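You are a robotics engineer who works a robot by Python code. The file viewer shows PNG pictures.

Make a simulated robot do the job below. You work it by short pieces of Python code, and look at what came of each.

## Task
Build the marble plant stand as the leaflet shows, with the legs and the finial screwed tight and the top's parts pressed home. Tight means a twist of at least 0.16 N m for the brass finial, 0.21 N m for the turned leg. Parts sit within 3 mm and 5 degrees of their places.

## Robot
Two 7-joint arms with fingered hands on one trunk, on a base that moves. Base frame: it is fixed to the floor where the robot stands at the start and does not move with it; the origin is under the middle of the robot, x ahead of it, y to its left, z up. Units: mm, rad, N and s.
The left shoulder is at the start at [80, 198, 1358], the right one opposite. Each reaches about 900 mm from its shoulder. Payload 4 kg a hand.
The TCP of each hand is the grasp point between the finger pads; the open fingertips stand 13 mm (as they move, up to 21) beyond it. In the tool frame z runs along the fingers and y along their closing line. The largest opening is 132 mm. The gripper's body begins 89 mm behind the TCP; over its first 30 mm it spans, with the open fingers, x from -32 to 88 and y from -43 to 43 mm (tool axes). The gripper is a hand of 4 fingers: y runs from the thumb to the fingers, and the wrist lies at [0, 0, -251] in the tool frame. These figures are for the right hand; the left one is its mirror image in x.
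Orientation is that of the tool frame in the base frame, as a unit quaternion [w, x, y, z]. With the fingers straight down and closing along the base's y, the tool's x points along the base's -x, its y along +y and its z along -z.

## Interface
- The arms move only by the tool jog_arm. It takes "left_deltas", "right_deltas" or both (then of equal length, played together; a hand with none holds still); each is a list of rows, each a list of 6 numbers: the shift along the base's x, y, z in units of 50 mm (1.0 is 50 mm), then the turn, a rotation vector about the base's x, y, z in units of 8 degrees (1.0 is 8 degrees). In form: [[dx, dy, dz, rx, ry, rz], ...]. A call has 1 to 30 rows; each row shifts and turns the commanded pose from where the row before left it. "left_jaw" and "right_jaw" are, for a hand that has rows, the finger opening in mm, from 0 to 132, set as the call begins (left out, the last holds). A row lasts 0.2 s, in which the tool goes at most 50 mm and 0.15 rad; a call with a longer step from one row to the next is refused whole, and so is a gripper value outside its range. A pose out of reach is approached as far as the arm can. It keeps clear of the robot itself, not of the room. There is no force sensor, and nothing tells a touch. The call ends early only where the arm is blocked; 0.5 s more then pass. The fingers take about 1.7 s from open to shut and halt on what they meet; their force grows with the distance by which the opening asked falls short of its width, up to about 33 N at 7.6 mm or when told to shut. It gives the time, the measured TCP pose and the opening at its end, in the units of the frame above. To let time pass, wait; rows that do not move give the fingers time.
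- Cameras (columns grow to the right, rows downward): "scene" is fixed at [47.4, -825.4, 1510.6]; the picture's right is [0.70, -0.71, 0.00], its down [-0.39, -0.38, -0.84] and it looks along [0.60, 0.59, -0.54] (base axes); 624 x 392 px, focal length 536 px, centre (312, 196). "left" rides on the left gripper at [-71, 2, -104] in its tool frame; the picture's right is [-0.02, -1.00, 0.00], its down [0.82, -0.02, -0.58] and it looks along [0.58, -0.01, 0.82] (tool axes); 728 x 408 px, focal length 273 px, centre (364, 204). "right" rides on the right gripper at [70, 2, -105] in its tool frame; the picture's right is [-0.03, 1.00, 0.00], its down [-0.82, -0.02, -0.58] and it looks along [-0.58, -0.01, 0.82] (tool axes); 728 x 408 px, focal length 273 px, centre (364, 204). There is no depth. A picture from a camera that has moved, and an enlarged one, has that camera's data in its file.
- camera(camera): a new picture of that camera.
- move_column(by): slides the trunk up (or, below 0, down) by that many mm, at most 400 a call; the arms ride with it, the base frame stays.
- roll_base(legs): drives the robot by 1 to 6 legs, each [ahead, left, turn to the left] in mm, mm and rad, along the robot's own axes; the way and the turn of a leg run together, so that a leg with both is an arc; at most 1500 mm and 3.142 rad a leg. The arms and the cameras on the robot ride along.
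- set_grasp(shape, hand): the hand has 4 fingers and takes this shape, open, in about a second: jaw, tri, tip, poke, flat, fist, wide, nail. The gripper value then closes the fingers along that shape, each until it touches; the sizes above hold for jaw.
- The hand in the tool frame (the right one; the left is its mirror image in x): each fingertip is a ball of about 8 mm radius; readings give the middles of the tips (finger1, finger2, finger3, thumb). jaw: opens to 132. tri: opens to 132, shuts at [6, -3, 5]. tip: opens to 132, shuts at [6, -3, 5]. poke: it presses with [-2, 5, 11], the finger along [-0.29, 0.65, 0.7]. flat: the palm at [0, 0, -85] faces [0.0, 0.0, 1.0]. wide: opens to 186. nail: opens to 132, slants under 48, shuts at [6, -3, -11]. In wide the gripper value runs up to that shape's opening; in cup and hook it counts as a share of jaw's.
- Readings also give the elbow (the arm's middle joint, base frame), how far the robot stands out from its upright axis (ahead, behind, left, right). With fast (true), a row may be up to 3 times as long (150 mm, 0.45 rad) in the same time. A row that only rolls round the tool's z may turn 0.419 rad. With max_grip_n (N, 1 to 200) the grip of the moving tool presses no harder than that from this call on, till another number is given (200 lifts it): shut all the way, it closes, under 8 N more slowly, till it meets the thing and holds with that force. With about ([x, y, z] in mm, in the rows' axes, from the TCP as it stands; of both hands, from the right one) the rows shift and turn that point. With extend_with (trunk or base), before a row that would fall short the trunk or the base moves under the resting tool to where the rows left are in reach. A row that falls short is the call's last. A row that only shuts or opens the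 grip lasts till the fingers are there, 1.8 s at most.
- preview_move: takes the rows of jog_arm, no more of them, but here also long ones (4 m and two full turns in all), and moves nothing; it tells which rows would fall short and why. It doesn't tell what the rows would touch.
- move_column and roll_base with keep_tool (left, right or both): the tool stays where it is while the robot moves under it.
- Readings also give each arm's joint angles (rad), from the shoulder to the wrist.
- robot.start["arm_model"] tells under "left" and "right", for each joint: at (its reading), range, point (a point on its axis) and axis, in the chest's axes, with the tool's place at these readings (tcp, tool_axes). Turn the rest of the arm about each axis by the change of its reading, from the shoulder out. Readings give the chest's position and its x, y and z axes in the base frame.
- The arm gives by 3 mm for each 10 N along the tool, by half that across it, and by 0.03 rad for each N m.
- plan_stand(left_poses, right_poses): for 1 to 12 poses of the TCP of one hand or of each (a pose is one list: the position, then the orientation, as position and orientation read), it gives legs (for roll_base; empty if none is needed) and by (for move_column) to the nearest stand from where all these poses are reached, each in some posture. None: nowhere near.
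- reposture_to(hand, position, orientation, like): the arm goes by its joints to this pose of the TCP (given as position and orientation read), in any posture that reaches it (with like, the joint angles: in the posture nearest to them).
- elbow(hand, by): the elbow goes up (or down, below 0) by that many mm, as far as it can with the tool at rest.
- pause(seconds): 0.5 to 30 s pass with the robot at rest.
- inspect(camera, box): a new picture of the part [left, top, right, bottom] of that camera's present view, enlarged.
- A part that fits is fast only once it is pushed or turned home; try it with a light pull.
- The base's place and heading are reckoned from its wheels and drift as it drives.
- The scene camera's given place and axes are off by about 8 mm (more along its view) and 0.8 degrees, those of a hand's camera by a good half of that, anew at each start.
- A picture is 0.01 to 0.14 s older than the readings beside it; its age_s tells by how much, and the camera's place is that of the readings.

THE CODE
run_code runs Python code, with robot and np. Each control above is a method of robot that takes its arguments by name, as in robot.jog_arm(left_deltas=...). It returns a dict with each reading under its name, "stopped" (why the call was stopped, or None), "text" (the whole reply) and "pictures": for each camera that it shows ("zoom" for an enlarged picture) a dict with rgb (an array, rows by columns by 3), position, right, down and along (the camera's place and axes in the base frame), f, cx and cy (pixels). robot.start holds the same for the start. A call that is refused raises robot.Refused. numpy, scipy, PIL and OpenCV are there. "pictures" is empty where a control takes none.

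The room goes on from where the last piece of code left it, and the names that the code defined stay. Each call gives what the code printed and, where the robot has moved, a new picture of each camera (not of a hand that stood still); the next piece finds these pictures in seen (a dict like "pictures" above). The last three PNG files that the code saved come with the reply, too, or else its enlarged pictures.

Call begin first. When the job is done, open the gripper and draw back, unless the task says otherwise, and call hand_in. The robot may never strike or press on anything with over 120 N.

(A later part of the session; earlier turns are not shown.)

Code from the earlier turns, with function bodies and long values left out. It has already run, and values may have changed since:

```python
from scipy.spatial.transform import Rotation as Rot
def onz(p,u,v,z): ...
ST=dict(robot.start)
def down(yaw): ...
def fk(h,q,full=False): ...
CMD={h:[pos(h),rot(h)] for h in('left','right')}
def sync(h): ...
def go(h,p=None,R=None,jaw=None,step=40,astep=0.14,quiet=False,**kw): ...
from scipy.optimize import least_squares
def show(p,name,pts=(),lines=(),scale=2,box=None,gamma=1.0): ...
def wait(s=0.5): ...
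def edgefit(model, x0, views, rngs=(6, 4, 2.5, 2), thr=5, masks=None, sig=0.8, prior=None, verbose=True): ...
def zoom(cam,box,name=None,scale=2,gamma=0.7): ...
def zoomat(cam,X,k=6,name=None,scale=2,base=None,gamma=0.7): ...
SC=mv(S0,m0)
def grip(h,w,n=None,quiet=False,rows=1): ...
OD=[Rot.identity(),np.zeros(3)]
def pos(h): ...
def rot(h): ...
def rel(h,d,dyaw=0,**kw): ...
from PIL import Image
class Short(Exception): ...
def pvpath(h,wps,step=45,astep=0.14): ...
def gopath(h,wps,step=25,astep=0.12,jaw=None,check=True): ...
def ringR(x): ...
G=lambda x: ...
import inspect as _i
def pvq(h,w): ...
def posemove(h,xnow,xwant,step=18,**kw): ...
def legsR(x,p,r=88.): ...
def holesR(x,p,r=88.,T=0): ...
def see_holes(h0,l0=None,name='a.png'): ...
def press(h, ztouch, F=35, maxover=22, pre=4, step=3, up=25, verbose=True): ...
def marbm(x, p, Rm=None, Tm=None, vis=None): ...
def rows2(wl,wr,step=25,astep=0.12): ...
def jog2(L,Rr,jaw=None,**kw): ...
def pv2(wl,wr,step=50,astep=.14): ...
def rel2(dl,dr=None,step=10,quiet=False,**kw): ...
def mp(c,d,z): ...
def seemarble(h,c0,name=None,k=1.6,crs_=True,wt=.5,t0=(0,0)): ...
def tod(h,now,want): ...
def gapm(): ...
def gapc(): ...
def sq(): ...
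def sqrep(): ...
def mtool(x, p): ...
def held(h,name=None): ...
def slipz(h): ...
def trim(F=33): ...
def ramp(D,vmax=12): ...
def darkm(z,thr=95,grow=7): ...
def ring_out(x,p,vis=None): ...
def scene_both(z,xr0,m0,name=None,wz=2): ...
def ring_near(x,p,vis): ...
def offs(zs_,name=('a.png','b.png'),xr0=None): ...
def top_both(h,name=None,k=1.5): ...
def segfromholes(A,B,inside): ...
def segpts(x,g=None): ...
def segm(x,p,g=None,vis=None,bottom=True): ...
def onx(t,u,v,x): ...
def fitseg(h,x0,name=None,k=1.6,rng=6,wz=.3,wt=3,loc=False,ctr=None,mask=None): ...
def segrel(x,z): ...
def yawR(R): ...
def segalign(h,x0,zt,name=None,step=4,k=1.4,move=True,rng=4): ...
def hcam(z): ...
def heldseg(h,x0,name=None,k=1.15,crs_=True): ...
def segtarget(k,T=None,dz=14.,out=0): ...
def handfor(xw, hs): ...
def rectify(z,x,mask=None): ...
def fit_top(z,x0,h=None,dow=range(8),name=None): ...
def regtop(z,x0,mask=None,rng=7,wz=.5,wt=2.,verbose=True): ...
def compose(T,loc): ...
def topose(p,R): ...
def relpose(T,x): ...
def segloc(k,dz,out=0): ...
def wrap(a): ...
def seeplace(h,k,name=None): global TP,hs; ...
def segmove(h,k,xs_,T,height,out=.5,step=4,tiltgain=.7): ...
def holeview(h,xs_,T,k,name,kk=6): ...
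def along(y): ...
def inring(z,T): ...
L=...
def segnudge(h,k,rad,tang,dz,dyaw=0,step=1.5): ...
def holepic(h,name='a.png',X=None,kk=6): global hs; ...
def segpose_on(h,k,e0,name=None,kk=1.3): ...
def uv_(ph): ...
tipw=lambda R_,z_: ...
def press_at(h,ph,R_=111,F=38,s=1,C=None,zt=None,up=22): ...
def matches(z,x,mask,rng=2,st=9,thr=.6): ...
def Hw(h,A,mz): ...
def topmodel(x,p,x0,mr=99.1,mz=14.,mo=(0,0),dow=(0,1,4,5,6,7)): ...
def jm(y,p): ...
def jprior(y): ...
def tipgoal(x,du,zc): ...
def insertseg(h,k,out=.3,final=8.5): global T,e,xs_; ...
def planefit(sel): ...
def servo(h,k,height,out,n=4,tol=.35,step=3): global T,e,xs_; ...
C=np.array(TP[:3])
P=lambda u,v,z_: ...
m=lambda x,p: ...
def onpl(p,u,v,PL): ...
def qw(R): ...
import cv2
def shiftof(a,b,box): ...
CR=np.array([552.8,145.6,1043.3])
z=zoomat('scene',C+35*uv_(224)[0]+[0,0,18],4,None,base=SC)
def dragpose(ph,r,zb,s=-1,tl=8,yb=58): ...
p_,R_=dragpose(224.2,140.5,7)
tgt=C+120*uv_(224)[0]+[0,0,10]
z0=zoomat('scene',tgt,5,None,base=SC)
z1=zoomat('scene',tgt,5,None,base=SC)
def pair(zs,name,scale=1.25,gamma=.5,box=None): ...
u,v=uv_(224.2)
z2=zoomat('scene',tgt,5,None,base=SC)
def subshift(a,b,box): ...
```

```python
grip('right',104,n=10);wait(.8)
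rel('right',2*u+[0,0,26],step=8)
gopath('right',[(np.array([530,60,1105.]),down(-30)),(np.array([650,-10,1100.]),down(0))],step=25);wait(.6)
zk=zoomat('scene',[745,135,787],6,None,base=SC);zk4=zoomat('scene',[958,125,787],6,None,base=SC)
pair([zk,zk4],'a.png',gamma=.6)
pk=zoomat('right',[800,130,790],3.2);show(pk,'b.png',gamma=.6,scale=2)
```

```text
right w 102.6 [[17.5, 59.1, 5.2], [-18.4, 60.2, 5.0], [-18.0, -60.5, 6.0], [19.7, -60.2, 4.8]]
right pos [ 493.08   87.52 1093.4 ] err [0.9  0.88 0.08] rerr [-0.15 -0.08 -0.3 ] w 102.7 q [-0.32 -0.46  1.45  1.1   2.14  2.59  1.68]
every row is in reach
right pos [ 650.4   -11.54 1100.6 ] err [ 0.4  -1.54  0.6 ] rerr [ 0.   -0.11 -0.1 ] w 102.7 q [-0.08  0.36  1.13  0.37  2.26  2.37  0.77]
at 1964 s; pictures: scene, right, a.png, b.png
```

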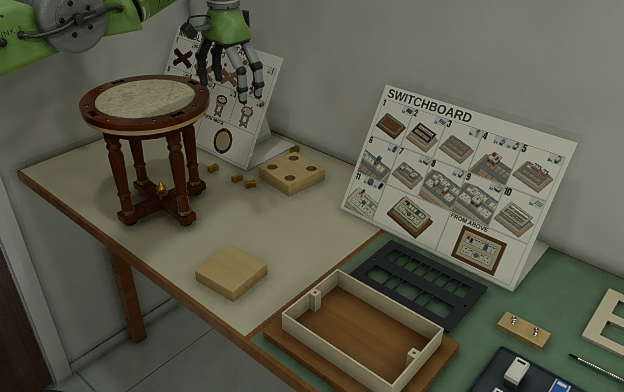

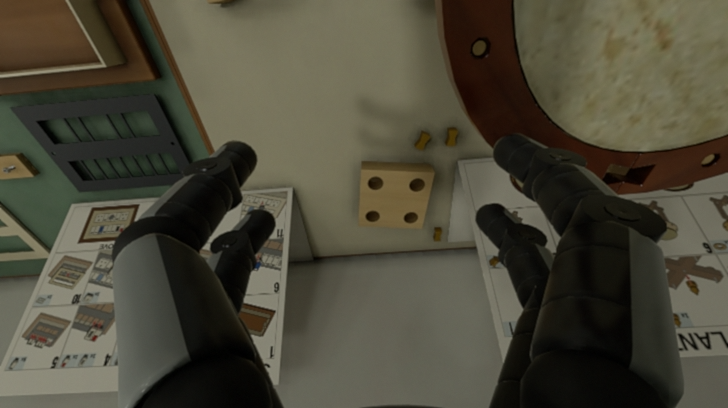

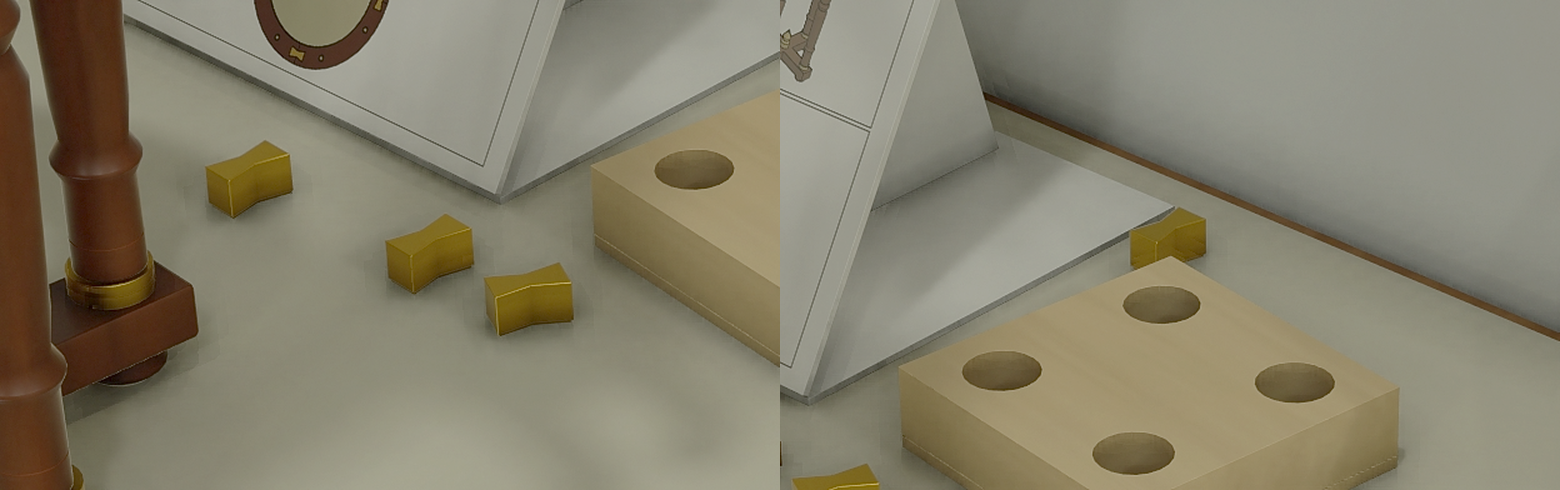

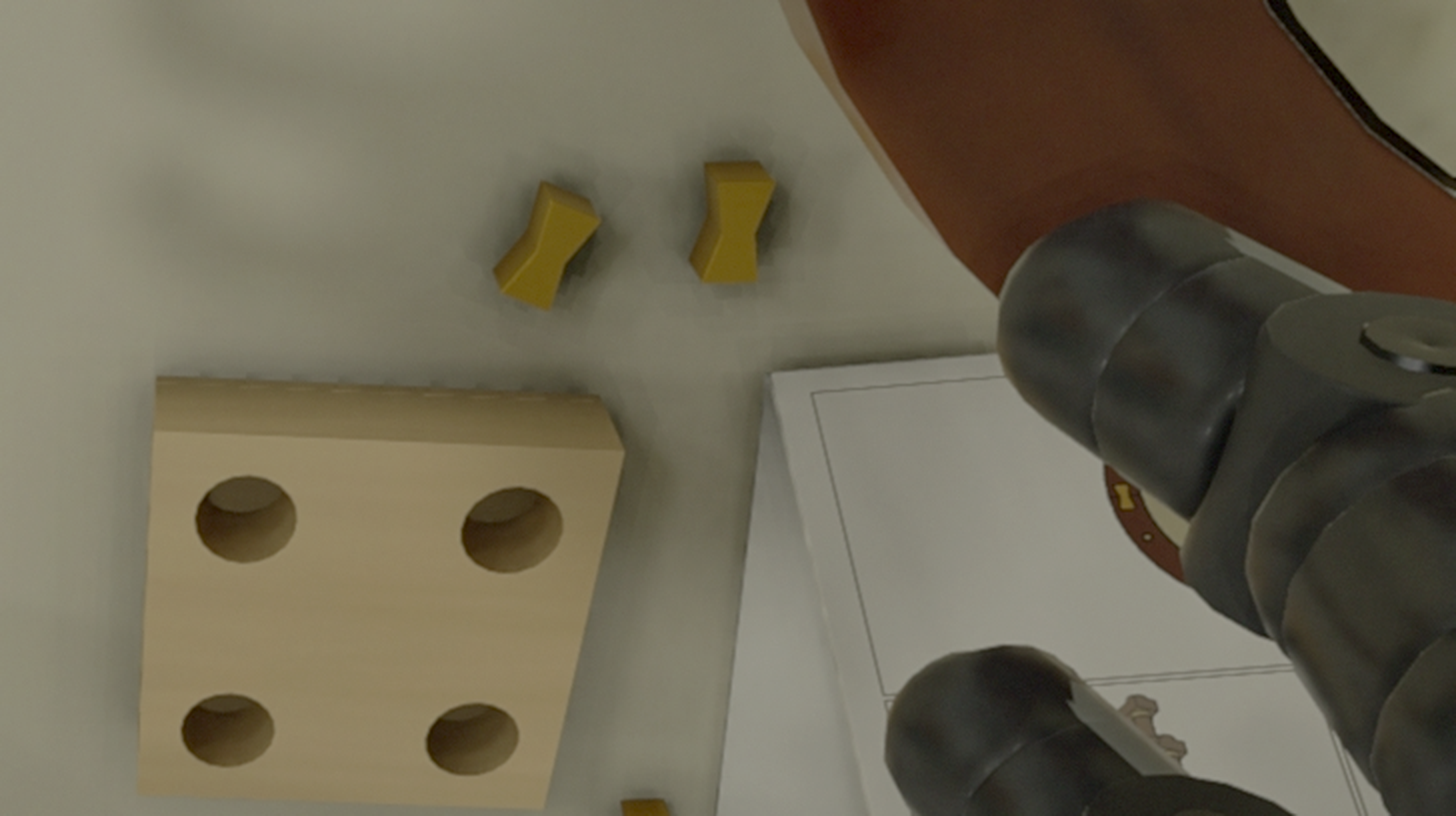

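```python
KG=np.array([12.3,6.8,4.2,14.])  # half length, end half width, waist half width, height
def keym(x,p,g=None,vis=None,inner=True,n=6):
    # x: pose of the top-face centre; long axis along yaw
    g=KG if g is None else g;L,a,b,H=g
    V=np.array([[L,-a],[L,a],[0,b],[-L,a],[-L,-a],[0,-b]]);T=lambda x,Q:np.array(x[:3])+np.asarray(Q)@ringR(x).T
    vx=x if vis is None else vis;c=ringR(vx).T@(p['position']-np.array(vx[:3]))
    V0=np.array([[KG[0],-KG[1]],[KG[0],KG[1]],[0,KG[2]],[-KG[0],KG[1]],[-KG[0],-KG[1]],[0,-KG[2]]])
    fv=[]
    for i in range(6):
        d=V0[(i+1)%6]-V0[i];nn=np.array([d[1],-d[0]]);fv.append(nn@(c[:2]-V0[i])>0)
    out=[];seg_=lambda A,B:np.linspace(A*.85+B*.15,A*.15+B*.85,n)
    for i in range(6):
        A,B=np.r_[V[i],0],np.r_[V[(i+1)%6],0]
        if inner or not fv[i]: out.append(T(x,seg_(A,B)))
        if fv[i]: out.append(T(x,seg_(A-[0,0,H],B-[0,0,H])))
        if i not in(2,5) and (fv[i]!=fv[i-1] or (inner and fv[i] and fv[i-1])): out.append(T(x,seg_(A,A-[0,0,H])))
    return out
s=1.25
def top4(z,pts,zz=794.3,off=0): 
    Q=np.array([onz(z,(u-off)/s,v/s,zz) for u,v in pts]);c=Q.mean(0);d=(Q[2]+Q[3]-Q[0]-Q[1])/2;print(c.round(1),np.linalg.norm(d).round(1),np.linalg.norm(Q[0]-Q[1]).round(1));return np.r_[c,np.degrees(np.arctan2(d[1],d[0])),0,0]
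K=[top4(zk,[(206,168),(229,181),(268,141),(290,153)]),top4(zk,[(386,242),(411,255),(446,213),(472,227)]),top4(zk,[(485,279),(497,296),(560,263),(572,280)]),top4(zk4,[(1130,230),(1156,241),(1183,207),(1206,218)],off=780)]
K0=[k_.copy() for k_ in K]
def m3(y,p): return sum([keym(np.r_[y[3*i],y[3*i+1],780.3+y[12],y[3*i+2],0,0],p,y[9:13],K0[i]) for i in range(3)],[])
y=edgefit(m3,np.r_[np.ravel([[k_[0],k_[1],k_[3]] for k_ in K[:3]]),KG],[zk],rngs=(3,2.5,2,1.5),thr=1.5)
show(zk,'a.png',lines=m3(y,zk),gamma=.6,scale=4,box=(140,90,490,290))
Q=lambda z,u,v,zz,off=0:onz(z,(u-off)/s,v/s,zz).round(1)
print('leaflet foot',Q(zk,502,203,780.3),Q(zk4,1175,210,780.3,780),'back board foot',Q(zk4,998,149,782.5,780))
print('block top',Q(zk4,899,366,813,780),Q(zk4,1171,257,813,780),Q(zk4,1399,388,813,780),'foot',Q(zk4,902,447,780.3,780),Q(zk4,1397,467,780.3,780))
print('table back edge',Q(zk4,985,92,780.3,780),Q(zk4,1555,331,780.3,780))
```

```text
[737.8 203.2 794.3] 26.5 12.6
[751.7 121.8 794.3] 26.1 12.3
[757.1  76.5 794.3] 26.0 11.5
[959.6 127.4 794.3] 26.0 12.7
fit [736.62 201.85   0.42 750.29 120.06  -1.23 755.55  74.84 -22.98  12.83   6.95   4.15  15.09] n 211 med 0.21
leaflet foot [796.7 138.8 780.3] [986.9 152.2 780.3] back board foot [969.3 232.4 782.5]
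block top [800.6  94.1 813. ] [919.3  84.6 813. ] [911.3 -33.7 813. ] foot [801.   95.  780.3] [913.1 -32.3 780.3]
table back edge [1001.2  275.5  780.3] [1021.5   -8.7  780.3]
at 1964 s; pictures: a.png
```

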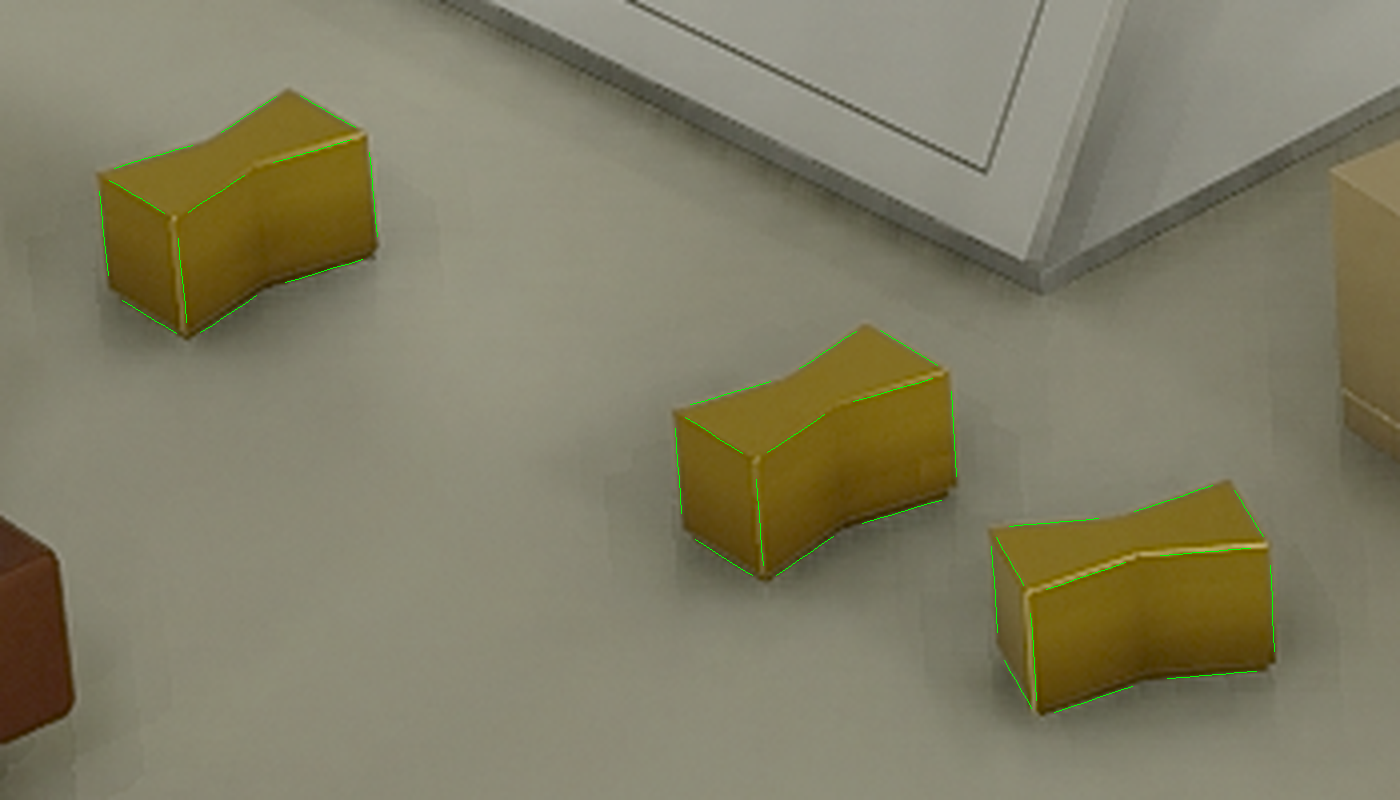

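```python
KG=np.array([12.8,6.95,4.2,15.])
K=[np.r_[y[3*i],y[3*i+1],795.3,y[3*i+2],0,0] for i in range(3)]
x=K0[3].copy();x[:3]+=[-1.2,-1.6,1]
mk=np.ones(zk4['rgb'].shape[:2],np.uint8);cv2.fillPoly(mk,[np.array([[(1100-780)/s,283/s],[(1171-780)/s,253/s],[(1260-780)/s,300/s]],np.int32)],0)
x=edgefit(lambda y,p:keym(np.r_[y[:2],795.3,y[2],0,0],p,vis=x),x[[0,1,3]],[zk4],rngs=(3,2,1.5),thr=1.5,masks=[mk]);K.append(np.r_[x[:2],795.3,x[2],0,0]);print(np.array(K))
AM=robot.start['arm_model'];print(AM['right']);print(ST['chest position'],ST['chest axes'],ST['right_joint angles'],ST['right_elbow'])
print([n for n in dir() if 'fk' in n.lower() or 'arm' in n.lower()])
```

```text
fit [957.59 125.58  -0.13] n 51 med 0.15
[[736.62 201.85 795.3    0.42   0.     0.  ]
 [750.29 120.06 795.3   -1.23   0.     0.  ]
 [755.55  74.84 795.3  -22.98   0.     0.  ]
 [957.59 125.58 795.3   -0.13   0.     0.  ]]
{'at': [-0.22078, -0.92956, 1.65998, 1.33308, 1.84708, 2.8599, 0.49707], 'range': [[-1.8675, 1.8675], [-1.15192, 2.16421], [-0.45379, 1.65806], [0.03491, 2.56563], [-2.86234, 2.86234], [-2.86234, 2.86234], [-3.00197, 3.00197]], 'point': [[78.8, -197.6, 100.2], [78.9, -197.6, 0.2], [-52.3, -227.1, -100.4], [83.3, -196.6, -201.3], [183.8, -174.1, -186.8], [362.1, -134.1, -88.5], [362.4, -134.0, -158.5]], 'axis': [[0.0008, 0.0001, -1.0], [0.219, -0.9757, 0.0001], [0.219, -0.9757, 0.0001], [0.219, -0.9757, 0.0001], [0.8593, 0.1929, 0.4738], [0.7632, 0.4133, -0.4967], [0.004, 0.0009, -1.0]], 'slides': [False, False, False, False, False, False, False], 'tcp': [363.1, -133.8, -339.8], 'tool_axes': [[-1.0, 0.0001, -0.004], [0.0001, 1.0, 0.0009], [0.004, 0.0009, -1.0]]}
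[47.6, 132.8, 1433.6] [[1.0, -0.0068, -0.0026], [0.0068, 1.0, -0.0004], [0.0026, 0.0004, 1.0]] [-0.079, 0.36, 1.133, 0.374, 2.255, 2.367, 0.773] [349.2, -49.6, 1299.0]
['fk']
at 1964 s; pictures: none, as the robot has not moved
```

```python
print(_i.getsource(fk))
def chain(h,q=None):
    m=AM[h];q=ST[h+'_joint angles'] if q is None else q
    P=[np.array(a,float) for a in m['point']]+[np.array(m['tcp'],float)];A=[np.array(a,float) for a in m['axis']]
    for i in range(7):
        R=Rot.from_rotvec(A[i]*(q[i]-m['at'][i]))
        for j in range(i+1,8): P[j]=P[i]+R.apply(P[j]-P[i])
        for j in range(i+1,7): A[j]=R.apply(A[j])
    Rc=np.array(ST['chest axes']).T;c=np.array(ST['chest position'])
    return OD[0].apply(c+np.array(P)@Rc.T)+OD[1],OD[0].apply(np.array(A)@Rc.T)
Pq,Aq=chain('right');print(Pq.round(0),pos('right'))
go('right',[640,-60,930],down(0),step=30);wait(.6)
Pq,Aq=chain('right');z=zoomat('scene',(Pq[4]+Pq[5])/2+[0,0,-60],1.5,None,base=SC)
def ballout(z,c,r):
    d=c-z['position'];d/=np.linalg.norm(d);a=np.cross(d,[0,0,1]);a/=np.linalg.norm(a);b=np.cross(d,a);t=np.linspace(0,2*np.pi,30)[:,None];return c+r*(np.cos(t)*a+np.sin(t)*b)
L=[ballout(z,Pq[3],60)]+[ballout(z,Pq[4]*(1-t)+Pq[5]*t,40) for t in(0,.33,.66,1)]+[ballout(z,Pq[5]*(1-t)+Pq[7]*t,40) for t in(.25,.5)]
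show(z,'a.png',lines=L,gamma=.6,scale=2.4)
```

```text
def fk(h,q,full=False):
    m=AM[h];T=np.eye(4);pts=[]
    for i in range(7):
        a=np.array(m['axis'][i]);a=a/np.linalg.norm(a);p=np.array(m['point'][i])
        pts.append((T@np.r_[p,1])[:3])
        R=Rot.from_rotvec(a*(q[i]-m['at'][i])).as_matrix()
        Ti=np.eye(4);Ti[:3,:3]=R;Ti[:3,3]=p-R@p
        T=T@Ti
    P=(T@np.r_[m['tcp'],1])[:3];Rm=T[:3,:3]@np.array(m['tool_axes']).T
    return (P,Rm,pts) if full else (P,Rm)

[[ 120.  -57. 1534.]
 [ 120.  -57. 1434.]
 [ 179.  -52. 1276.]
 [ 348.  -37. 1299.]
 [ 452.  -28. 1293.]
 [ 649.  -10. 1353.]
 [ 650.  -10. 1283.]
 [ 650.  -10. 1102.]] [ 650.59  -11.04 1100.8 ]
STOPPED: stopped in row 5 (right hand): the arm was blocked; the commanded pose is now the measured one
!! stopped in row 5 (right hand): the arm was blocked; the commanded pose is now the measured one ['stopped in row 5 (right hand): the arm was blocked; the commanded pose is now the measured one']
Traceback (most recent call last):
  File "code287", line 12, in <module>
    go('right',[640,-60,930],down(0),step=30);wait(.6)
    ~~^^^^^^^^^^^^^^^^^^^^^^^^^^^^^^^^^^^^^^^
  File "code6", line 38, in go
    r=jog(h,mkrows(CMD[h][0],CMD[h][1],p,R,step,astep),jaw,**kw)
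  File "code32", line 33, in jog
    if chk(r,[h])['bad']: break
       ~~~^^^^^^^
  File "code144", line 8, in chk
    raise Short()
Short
at 1965 s; pictures: scene, right, left
```

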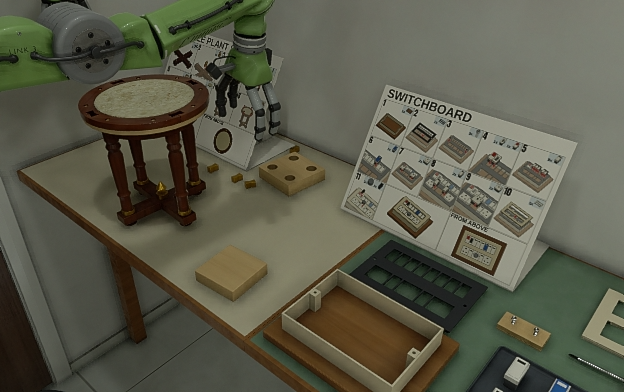

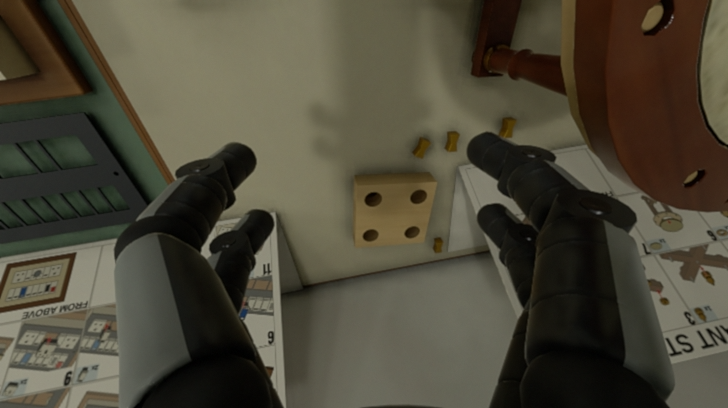

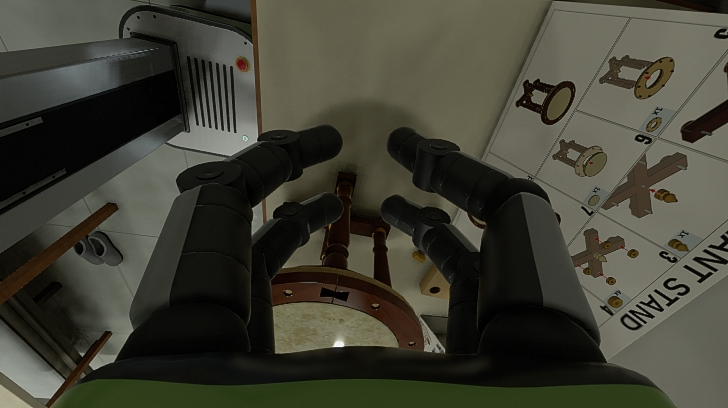

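```python
print(ST['text'][:1500]);print(pos('right'),yawR(rot('right')),rot('right').apply([0,0,1]),ST['right_fingertips'],ST['right_joint angles'],ST['right_elbow'])
z=zoomat('scene',[745,135,787],6,None,base=SC)
print('cross end',subshift(zk,z,(50,200,165,290)),'key',subshift(zk,z,(160,105,240,180)))
zt=zoomat('scene',C+35*uv_(224)[0]+[0,0,18],4,None,base=SC);show(zt,'a.png',gamma=.5,scale=2.2)
zb=zoomat('scene',[552,145,880],2.5,None,base=SC);show(zb,'b.png',gamma=.5,scale=2.2)
```

```text
time_s: 1965.1
left_position: [559.2, 412.6, 1114.6]
left_orientation: [0.003, 0.765, -0.644, -0.001]
left_width: 20.0
left_shape: jaw
left_fingertips: [[-17.8, 18.4, 4.8], [18.1, 18.1, 4.8], [17.9, -17.6, 4.9], [-19.3, -18.5, 5.1]]
left_joint angles: [0.199, -0.178, 1.585, 0.599, 2.019, 2.67, -1.145]
left_elbow: [265.0, 356.1, 1274.0]
right_position: [668.1, -56.4, 1036.4]
right_orientation: [0.0, 0.012, 0.997, 0.072]
right_width: 108.1
right_shape: jaw
right_fingertips: [[18.0, 46.8, 7.7], [-17.9, 61.0, 6.2], [-17.8, -61.2, 5.2], [18.0, -61.2, 5.2]]
right_joint angles: [0.044, 0.36, 0.929, 0.492, 2.501, 2.22, 0.784]
right_elbow: [351.1, -77.1, 1262.9]
right joints allow a turn about the tool's z of: [2.443, -3.84]
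trunk travel left (down, up): [-844.0, -4.0]
robot x, y, heading: [45.1, 136.1, -0.005]
stands out: [685.0, 275.0, 380.0, 276.0]
chest position: [53.6, 134.3, 1431.3]
chest axes: [[1.0, -0.0068, -0.0069], [0.0068, 1.0, -0.0016], [0.0069, 0.0016, 1.0]]
stopped in row 5 (right hand): the arm was blocked; the commanded pose is now the measured one
[ 662.55  -39.15 1036.4 ] -0.44409462350797807 [-0.    0.14 -0.99] [[18.0, 46.8, 7.7], [-17.9, 61.0, 6.2], [-17.8, -61.2, 5.2], [18.0, -61.2, 5.2]] [0.044, 0.36, 0.929, 0.492, 2.501, 2.22, 0.784] [351.1, -77.1, 1262.9]
cross end (-0.23, -0.75, 0.984) key (0.0, 0.01, 0.997)
at 1965 s; pictures: a.png, b.png
```

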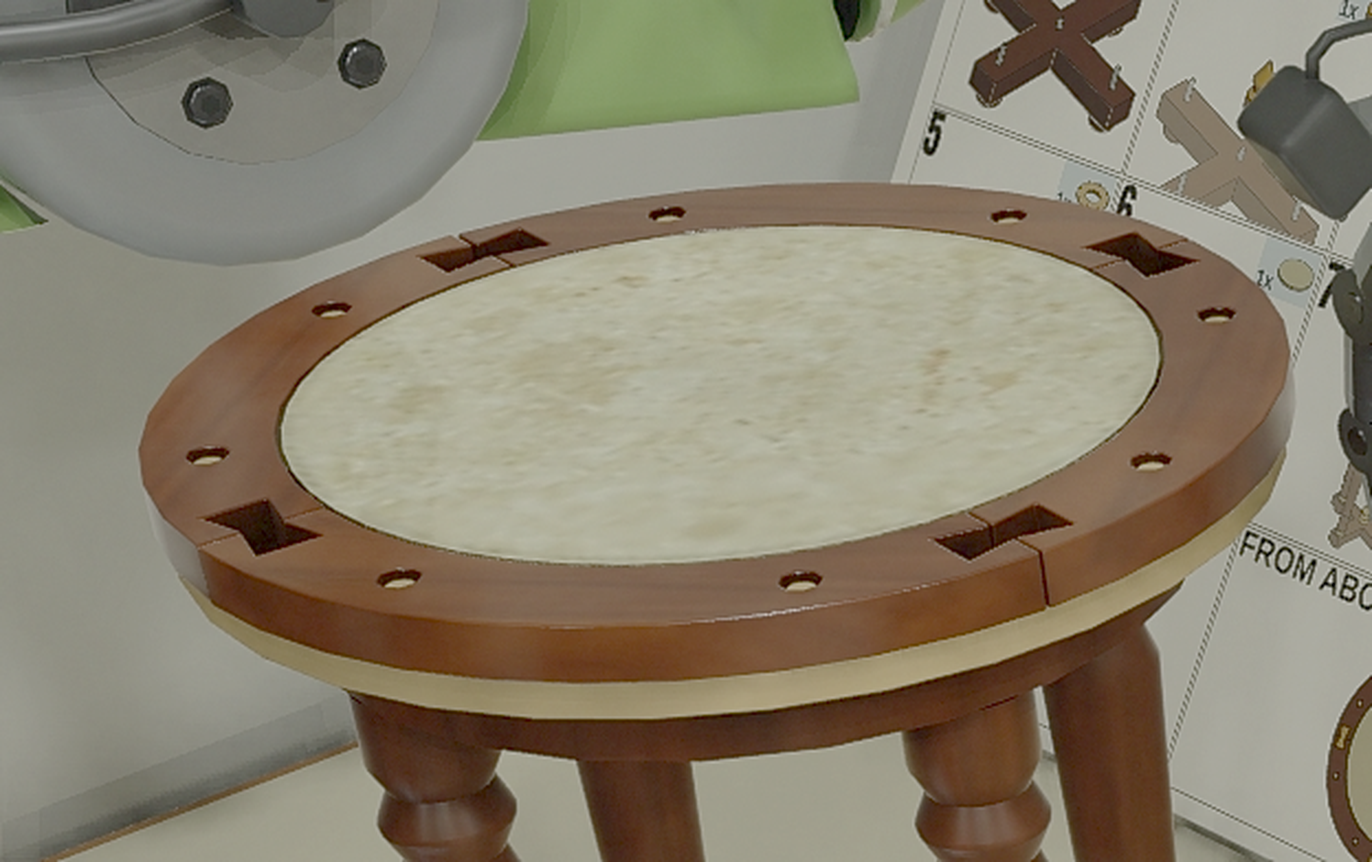

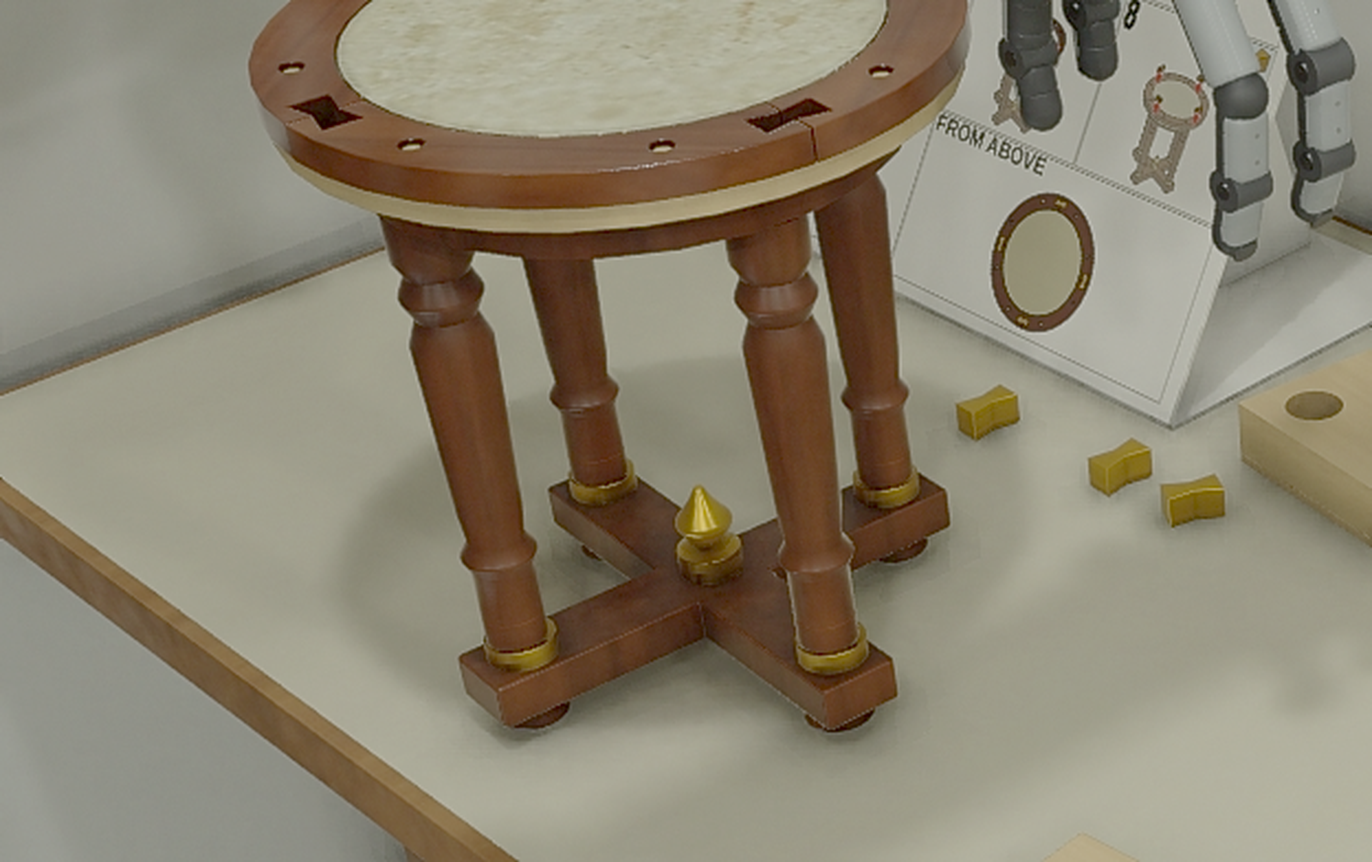

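```python
wait(1);print(ST['right_fingertips'],pos('right'))
sync('right')
go('right',pos('right')+[5,-40,0],step=10);go('right',None,down(0),jaw=30,astep=.05);wait(1.2);print(ST['right_fingertips'])
z=zoomat('scene',[745,135,787],6,None,base=SC)
print('cross end',subshift(zk,z,(50,200,165,290)))
z3=zoomat('scene',tgt,5,None,base=SC)
for nm,b in [('seg2 hole',(420,158,456,182)),('seg1 hole',(85,86,116,106)),('joint',(510,118,590,165)),('marble',(470,20,560,80)),('leg',(500,275,570,335)),('leg2',(190,275,285,335))]: print(nm,subshift(z0,z3,b))
show(z3,'a.png',gamma=.5,scale=2.2)
```

```text
[[18.2, 60.3, 5.3], [-17.9, 61.0, 6.2], [-17.8, -61.2, 5.2], [19.0, -61.3, 5.1]] [ 655.19  -41.77 1041.5 ]
right pos [ 663.23  -81.14 1041.7 ] err [3.04 0.63 0.2 ] rerr [ 0.    0.12 -0.11] w 103.8 q [0.1  0.39 0.91 0.47 2.48 2.21 0.72]
right pos [ 663.24  -81.94 1040.8 ] err [ 3.05 -0.17 -0.7 ] rerr [-0.34  0.11 -0.45] w 60.5 q [0.05 0.4  0.92 0.45 2.36 2.2  0.76]
[[18.4, 22.4, 4.5], [-17.4, 23.0, 5.3], [-18.3, -22.8, 5.0], [18.6, -24.3, 5.0]]
cross end (-0.04, -0.01, 0.996)
seg2 hole (-0.4, -0.0, 0.933)
seg1 hole (-0.2, -0.17, 0.961)
joint (-0.3, 0.01, 0.99)
marble (0.05, 0.01, 0.897)
leg (-0.02, -0.05, 0.998)
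leg2 (0.02, -0.02, 0.998)
at 1971 s; pictures: scene, right, left, a.png
```

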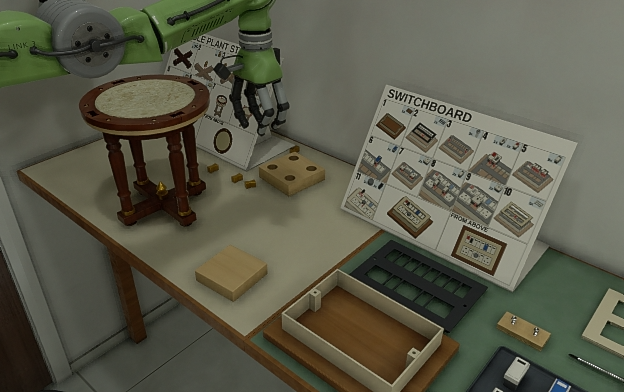

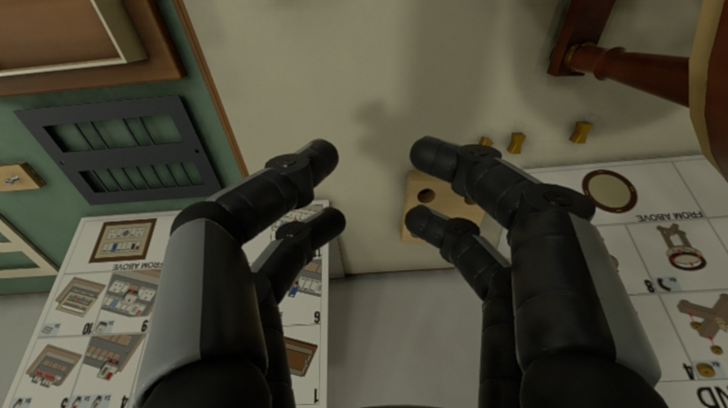

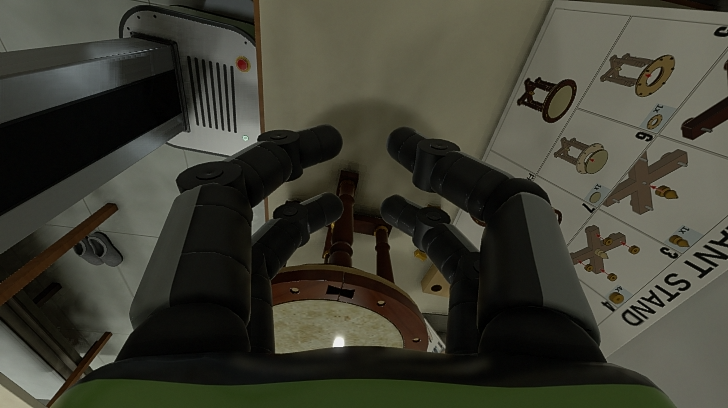

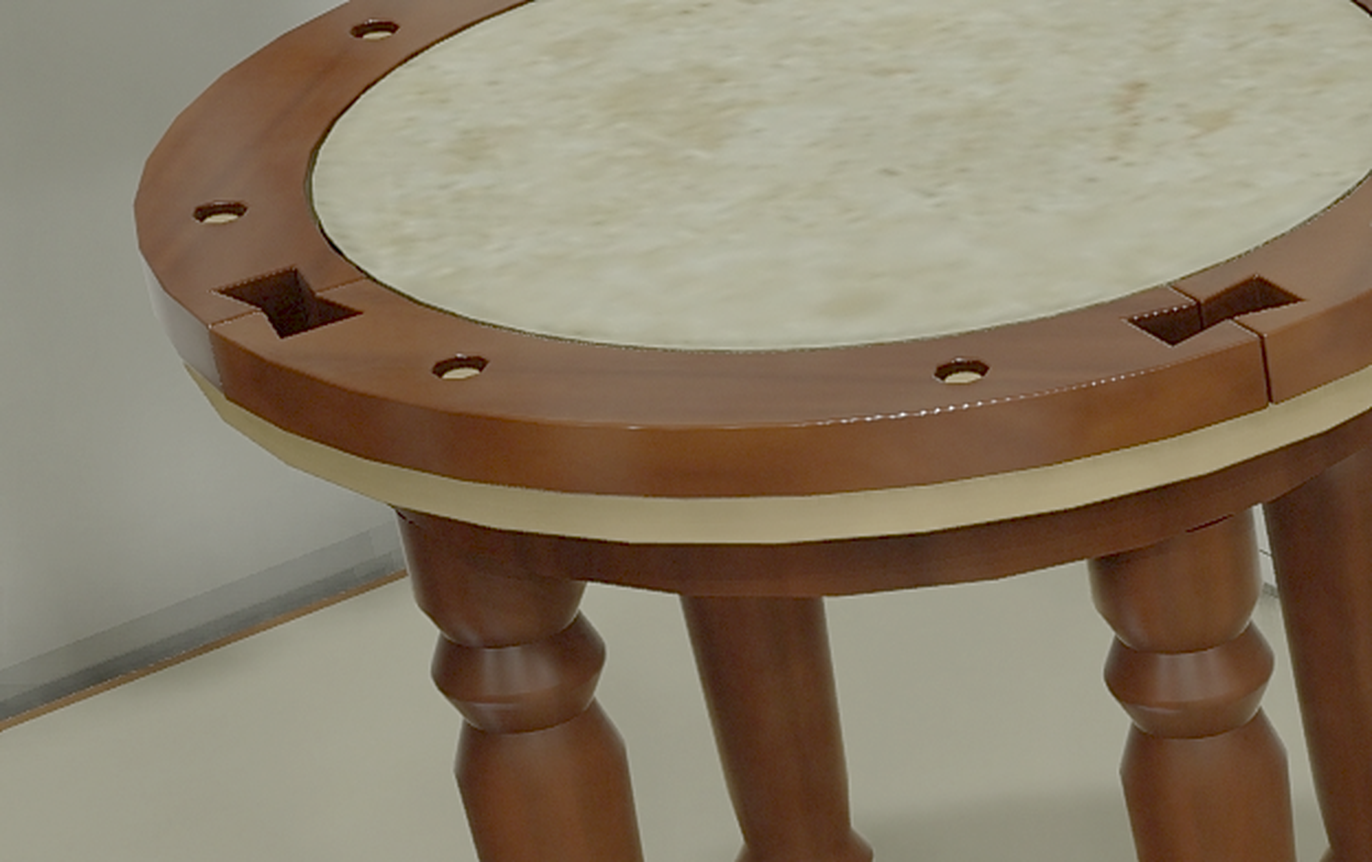

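```python
zn=zoomat('scene',C+35*uv_(224)[0]+[0,0,18],4,None,base=SC)
B={'h a':(208,456),'h b':(400,578),'h c':(801,581),'h d':(1151,461),'h e':(1217,315),'h f':(1009,216),'h g':(667,214),'h h':(331,310),'slot180':(262,528),'slot270':(1003,532),'slot0':(1142,256),'slot90':(485,250),'marble1':(935,385),'marble2':(600,390),'marble3':(720,500),'leg1':(445,790),'leg2':(975,790),'ring L':(200,600),'ring R':(1265,500)}
for nm,(u_,v_) in B.items():
    u_,v_=int(u_/2.2),int(v_/2.2);w,h_=(38,22) if nm.startswith(('leg','mar','slot')) else (14,9)
    print(nm,subshift(zn,zt,(u_-w,v_-h_,u_+w,v_+h_)))
d=np.abs(z0['rgb'].astype(int)-z3['rgb'].astype(int)).sum(2);Image.fromarray(np.clip(d*5,0,255).astype(np.uint8)).resize((1248,784)).save('a.png')
d=np.abs(zn['rgb'].astype(int)-zt['rgb'].astype(int)).sum(2);Image.fromarray(np.clip(d*5,0,255).astype(np.uint8)).resize((1248,784)).save('b.png')
```

```text
h a (-1.1, 0.13, 0.949)
h b (-1.53, -0.01, 0.964)
h c (-1.77, -0.29, 0.894)
h d (-1.2, -0.8, 0.914)
h e (-1.22, -0.79, 0.905)
h f (-1.35, -0.32, 0.885)
h g (-1.2, -0.1, 0.98)
h h (-0.89, 0.14, 0.948)
slot180 (-1.33, 0.17, 0.985)
slot270 (-0.96, -0.78, 0.984)
slot0 (-0.12, -0.03, 0.981)
slot90 (-1.0, 0.04, 0.993)
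marble1 (-1.64, -0.38, 0.879)
marble2 (-1.39, -0.11, 0.971)
marble3 (-1.72, -0.21, 0.95)
leg1 (-0.91, -0.07, 0.998)
leg2 (-1.05, -0.5, 0.993)
ring L (-1.27, 0.32, 0.992)
ring R (-1.08, -1.16, 0.992)
at 1971 s; pictures: a.png, b.png
```

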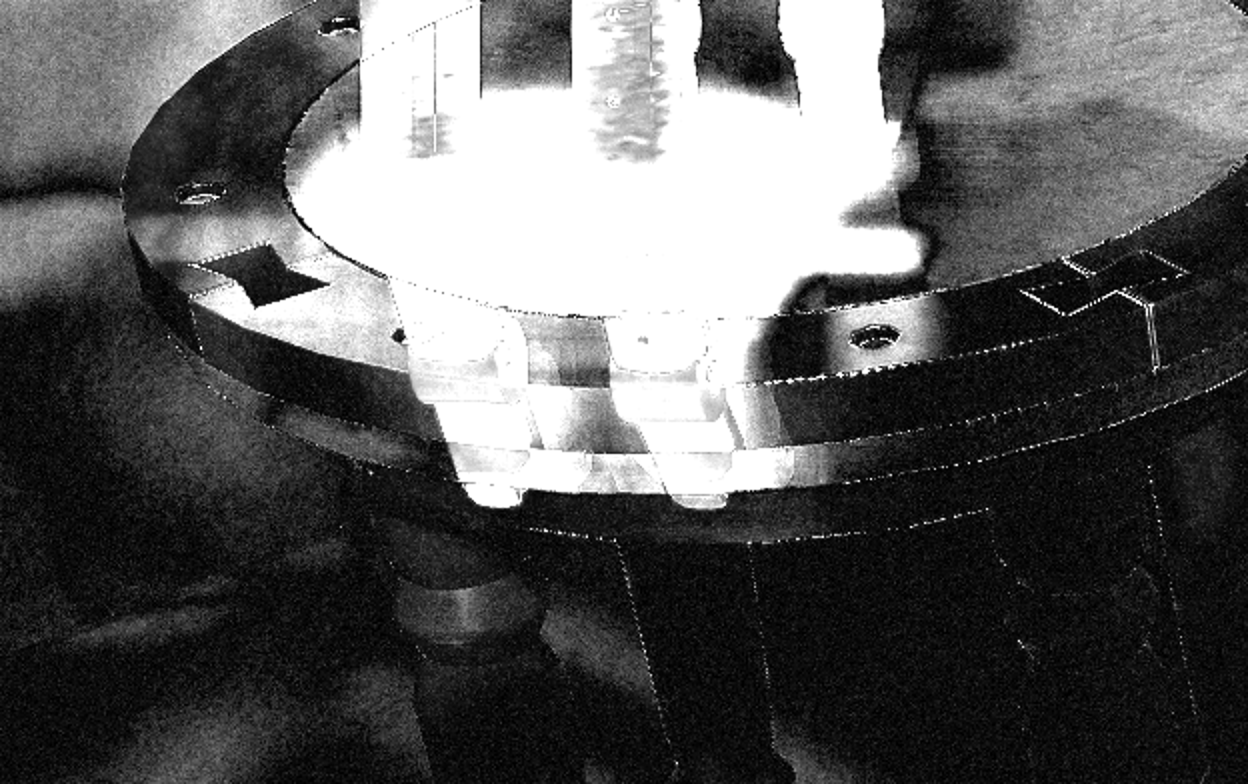

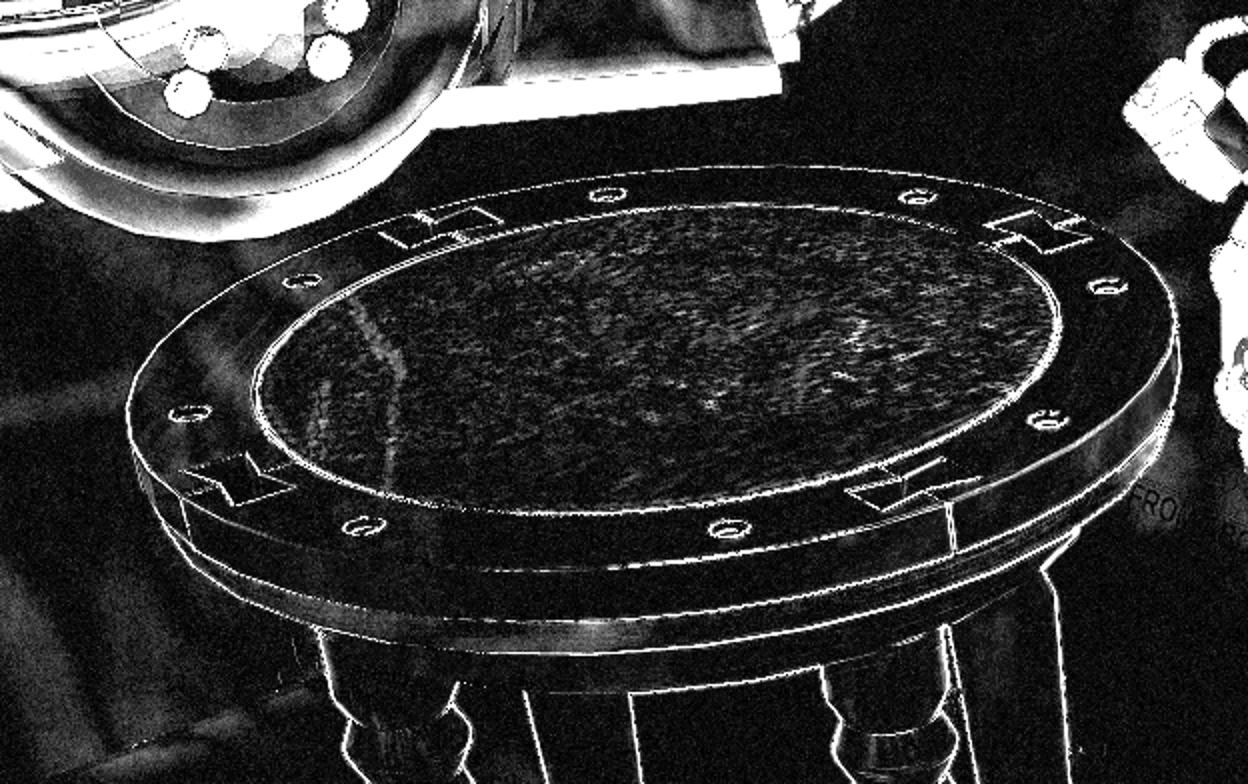

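```python
STC=np.array([552.5,145.5]);STY=-0.8
def dbox(P,c,R,half):
    q=np.abs((P-c)@R)-half;return np.linalg.norm(np.maximum(q,0),axis=1)+np.minimum(q.max(1),0)
def dcyl(P,c,r,z0,z1):
    q=np.c_[np.linalg.norm(P[:,:2]-c,axis=1)-r,np.abs(P[:,2]-(z0+z1)/2)-(z1-z0)/2];return np.linalg.norm(np.maximum(q,0),axis=1)+np.minimum(q.max(1),0)
def board(foot,top,wdir,width):
    foot=np.array(foot,float);s_=np.array(top)-foot;L=np.linalg.norm(s_);s_/=L;w=np.array(wdir,float);w-=s_*(w@s_);w/=np.linalg.norm(w);n=np.cross(w,s_)
    return foot+s_*L/2+w*width/2,np.c_[s_,w,n],np.array([L/2,width/2,3])
def Rz_(a): return Rot.from_euler('z',a,degrees=True).as_matrix()
OBS={'top':lambda P:dcyl(P,STC,130,1011,1059),
 'legs':lambda P:np.min([dcyl(P,STC+115*uv_(STY+90*i)[0][:2],19,790,1011) for i in range(4)],0),
 'cross':lambda P:np.minimum(dbox(P,np.r_[STC,796],Rz_(STY),np.array([136,19,16])),dbox(P,np.r_[STC,796],Rz_(STY),np.array([19,136,16]))),
 'leaf1':lambda P:dbox(P,*board((797,138.8,780),(946,147,1050),(-.07,1,0),400)),
 'leaf2':lambda P:dbox(P,*board((843,-150,780),(991,-140,1050),(.07,-1,0),425)),
 'block':lambda P:dbox(P,np.array([856,30.2,796.6]),Rz_(-4.3),np.array([60,60,16.5])),
 'mblock':lambda P:dbox(P,np.array([513.5,-157,795]),np.eye(3),np.array([55,56,15])),
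 'swbox':lambda P:dbox(P,np.array([560,-460,810]),np.eye(3),np.array([105,160,31])),
 'wall':lambda P:(np.array([1001.2,275.5])-P[:,:2])@np.array([.9975,.0712]),
 'lwall':lambda P:562+(P[:,0]-400)*.047-P[:,1]}
def handsph(h,w):
    S=[];N=[];sx=1 if h=='right' else -1
    for x in(-18,18):
        for s_ in(-1,1):
            J=[np.array([x,s_*(w/2+8),5,8.5]),np.array([x,s_*(27+.38*w),-6-.1*w,10]),np.array([x,s_*(44+.2*w),-42,11.5]),np.array([x,s_*33,-90,12])]
            for i in range(3):
                for t in(0,.33,.66): S.append(J[i]*(1-t)+J[i+1]*t);N.append('finger')
    for x in(-17,17):
        for y_ in(-25,0,25):
            for z_ in(-105,-125): S.append([x,y_,z_,21]);N.append('palm')
    S+=[[sx*72,0,-107,25],[sx*55,0,-135,15]];N+=['cam']*2
    for z_ in(-150,-175,-200,-225): S.append([0,0,z_,42]);N.append('flange')
    S.append([0,0,-251,50]);N.append('wrist')
    return np.array(S,float),N
def ik(h,p,R,q0):
    Rc=OD[0].as_matrix()@np.array(ST['chest axes']).T;c=OD[0].apply(ST['chest position'])+OD[1];pl=Rc.T@(p-c);Rl=Rc.T@R.as_matrix();lim=np.array(AM[h]['range']);q0=np.clip(q0,lim[:,0]+1e-3,lim[:,1]-1e-3)
    def f(q):
        P_,Rm=fk(h,q);return np.r_[P_-pl,300*Rot.from_matrix(Rm@Rl.T).as_rotvec(),5*(q-q0)]
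    s_=least_squares(f,q0,bounds=(lim[:,0],lim[:,1]),max_nfev=20);return s_.x,np.linalg.norm(s_.fun[:6])
def clear(h,p=None,R=None,w=None,q=None,extra=None):
    if p is None: p,R,q=pos(h),rot(h),np.array(ST[h+'_joint angles'])
    w=ST[h+'_width'] if w is None else w;S,N=handsph(h,w);P_=p+R.apply(S[:,:3]);r=S[:,3]
    if q is not None:
        Pq,Aq=chain(h,q);A=[Pq[4]*(1-t)+Pq[5]*t for t in np.linspace(0,.85,7)]+[Pq[3]+Aq[3]*t for t in(-25,0,25)]+[(Pq[3]+Pq[4])/2]+[Pq[2]+Aq[2]*t for t in(-25,25)]
        P_=np.r_[P_,A];r=np.r_[r,[46]*7,[62]*3,55,68,68];N=N+['forearm']*7+['elbow']*4+['j3']*2
    out={}
    for nm,f in OBS.items():
        d=f(P_)-r;i=d.argmin();out[nm]=(round(float(d[i]),1),N[i])
    return out
def cl(h):
    o=clear(h);print(h,'clear',sorted([(v[0],k_,v[1]) for k_,v in o.items()])[:4])
def sweep(h,wps,w=None,start=None,step=15,verbose=True,arm=True):
    p0,R0,q=(CMD[h][0],CMD[h][1],np.array(ST[h+'_joint angles'])) if start is None else start;best={};emax=0
    for p1,R1 in wps:
        p1=np.array(p1,float);rv=(R1*R0.inv()).as_rotvec();n=int(max(1,np.ceil(np.linalg.norm(p1-p0)/step),np.ceil(np.linalg.norm(rv)/.1)))
        for t in np.arange(1,n+1)/n:
            p_=p0+(p1-p0)*t;R_=Rot.from_rotvec(rv*t)*R0
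            if arm: q,er=ik(h,p_,R_,q);emax=max(emax,er)
            for k_,v in clear(h,p_,R_,w,q if arm else None).items():
                if k_ not in best or v[0]<best[k_][0]: best[k_]=(v[0],k_,v[1],p_.round(0).tolist())
        p0,R0=p1,R1
    L=sorted(best.values())
    if verbose: print('sweep',L[:3],'ikerr %.1f'%emax)
    return L[0][0],q
def sgo(h,wps,w=None,step=20,astep=.1,margin=8,jaw=None):
    wps=[(np.array(a,float),b) for a,b in wps]
    m_,q=sweep(h,wps,max(ST[h+'_width'],jaw or 0) if w is None else w)
    if m_<margin: print('NOT MOVED: too close');raise Short()
    gopath(h,wps,step=step,astep=astep,jaw=jaw);cl(h)
cl('right');cl('left')
Pq,Aq=chain('right');z=zoomat('scene',(Pq[4]+Pq[5])/2+[0,0,-110],1.9,None,base=SC)
S,N=handsph('right',30)
L=[ballout(z,Pq[3]+Aq[3]*t,62) for t in(-25,25)]+[ballout(z,Pq[4]*(1-t)+Pq[5]*t,46) for t in(0,.3,.6,.85)]+[ballout(z,pos('right')+rot('right').apply(s_[:3]),s_[3]) for s_ in S]
show(z,'a.png',lines=L,gamma=.6,scale=2.4)
```

```text
right clear [(62.4, 'top', 'finger'), (98.2, 'legs', 'finger'), (230.2, 'mblock', 'finger'), (237.4, 'cross', 'finger')]
left clear [(45.3, 'lwall', 'cam'), (133.2, 'top', 'finger'), (155.1, 'legs', 'finger'), (316.1, 'cross', 'finger')]
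Traceback (most recent call last):
  File "code291", line 72, in <module>
    L=[ballout(z,Pq[3]+Aq[3]*t,62) for t in(-25,25)]+[ballout(z,Pq[4]*(1-t)+Pq[5]*t,46) for t in(0,.3,.6,.85)]+[ballout(z,pos('right')+rot('right').apply(s_[:3]),s_[3]) for s_ in S]
       ^^^^^^^
NameError: name 'ballout' is not defined
at 1971 s; pictures: 2893_zoom.png
```

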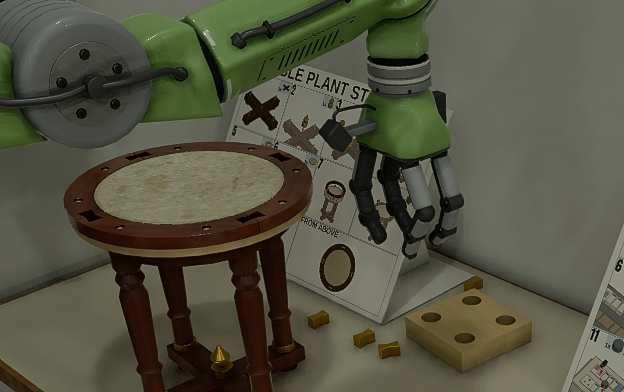

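```python
def ballout(z,c,r):
    d=c-z['position'];d/=np.linalg.norm(d);a=np.cross(d,[0,0,1]);a/=np.linalg.norm(a);b=np.cross(d,a);t=np.linspace(0,2*np.pi,30)[:,None];return c+r*(np.cos(t)*a+np.sin(t)*b)
z=zoom('scene',[0,0,330,207])
L=[ballout(z,Pq[3]+Aq[3]*t,62) for t in(-25,25)]+[ballout(z,Pq[4]*(1-t)+Pq[5]*t,46) for t in(0,.3,.6,.85)]+[ballout(z,pos('right')+rot('right').apply(s_[:3]),s_[3]) for s_ in S]
show(z,'a.png',lines=L,gamma=.6,scale=2.4)
```

```text
at 1971 s; pictures: a.png
```

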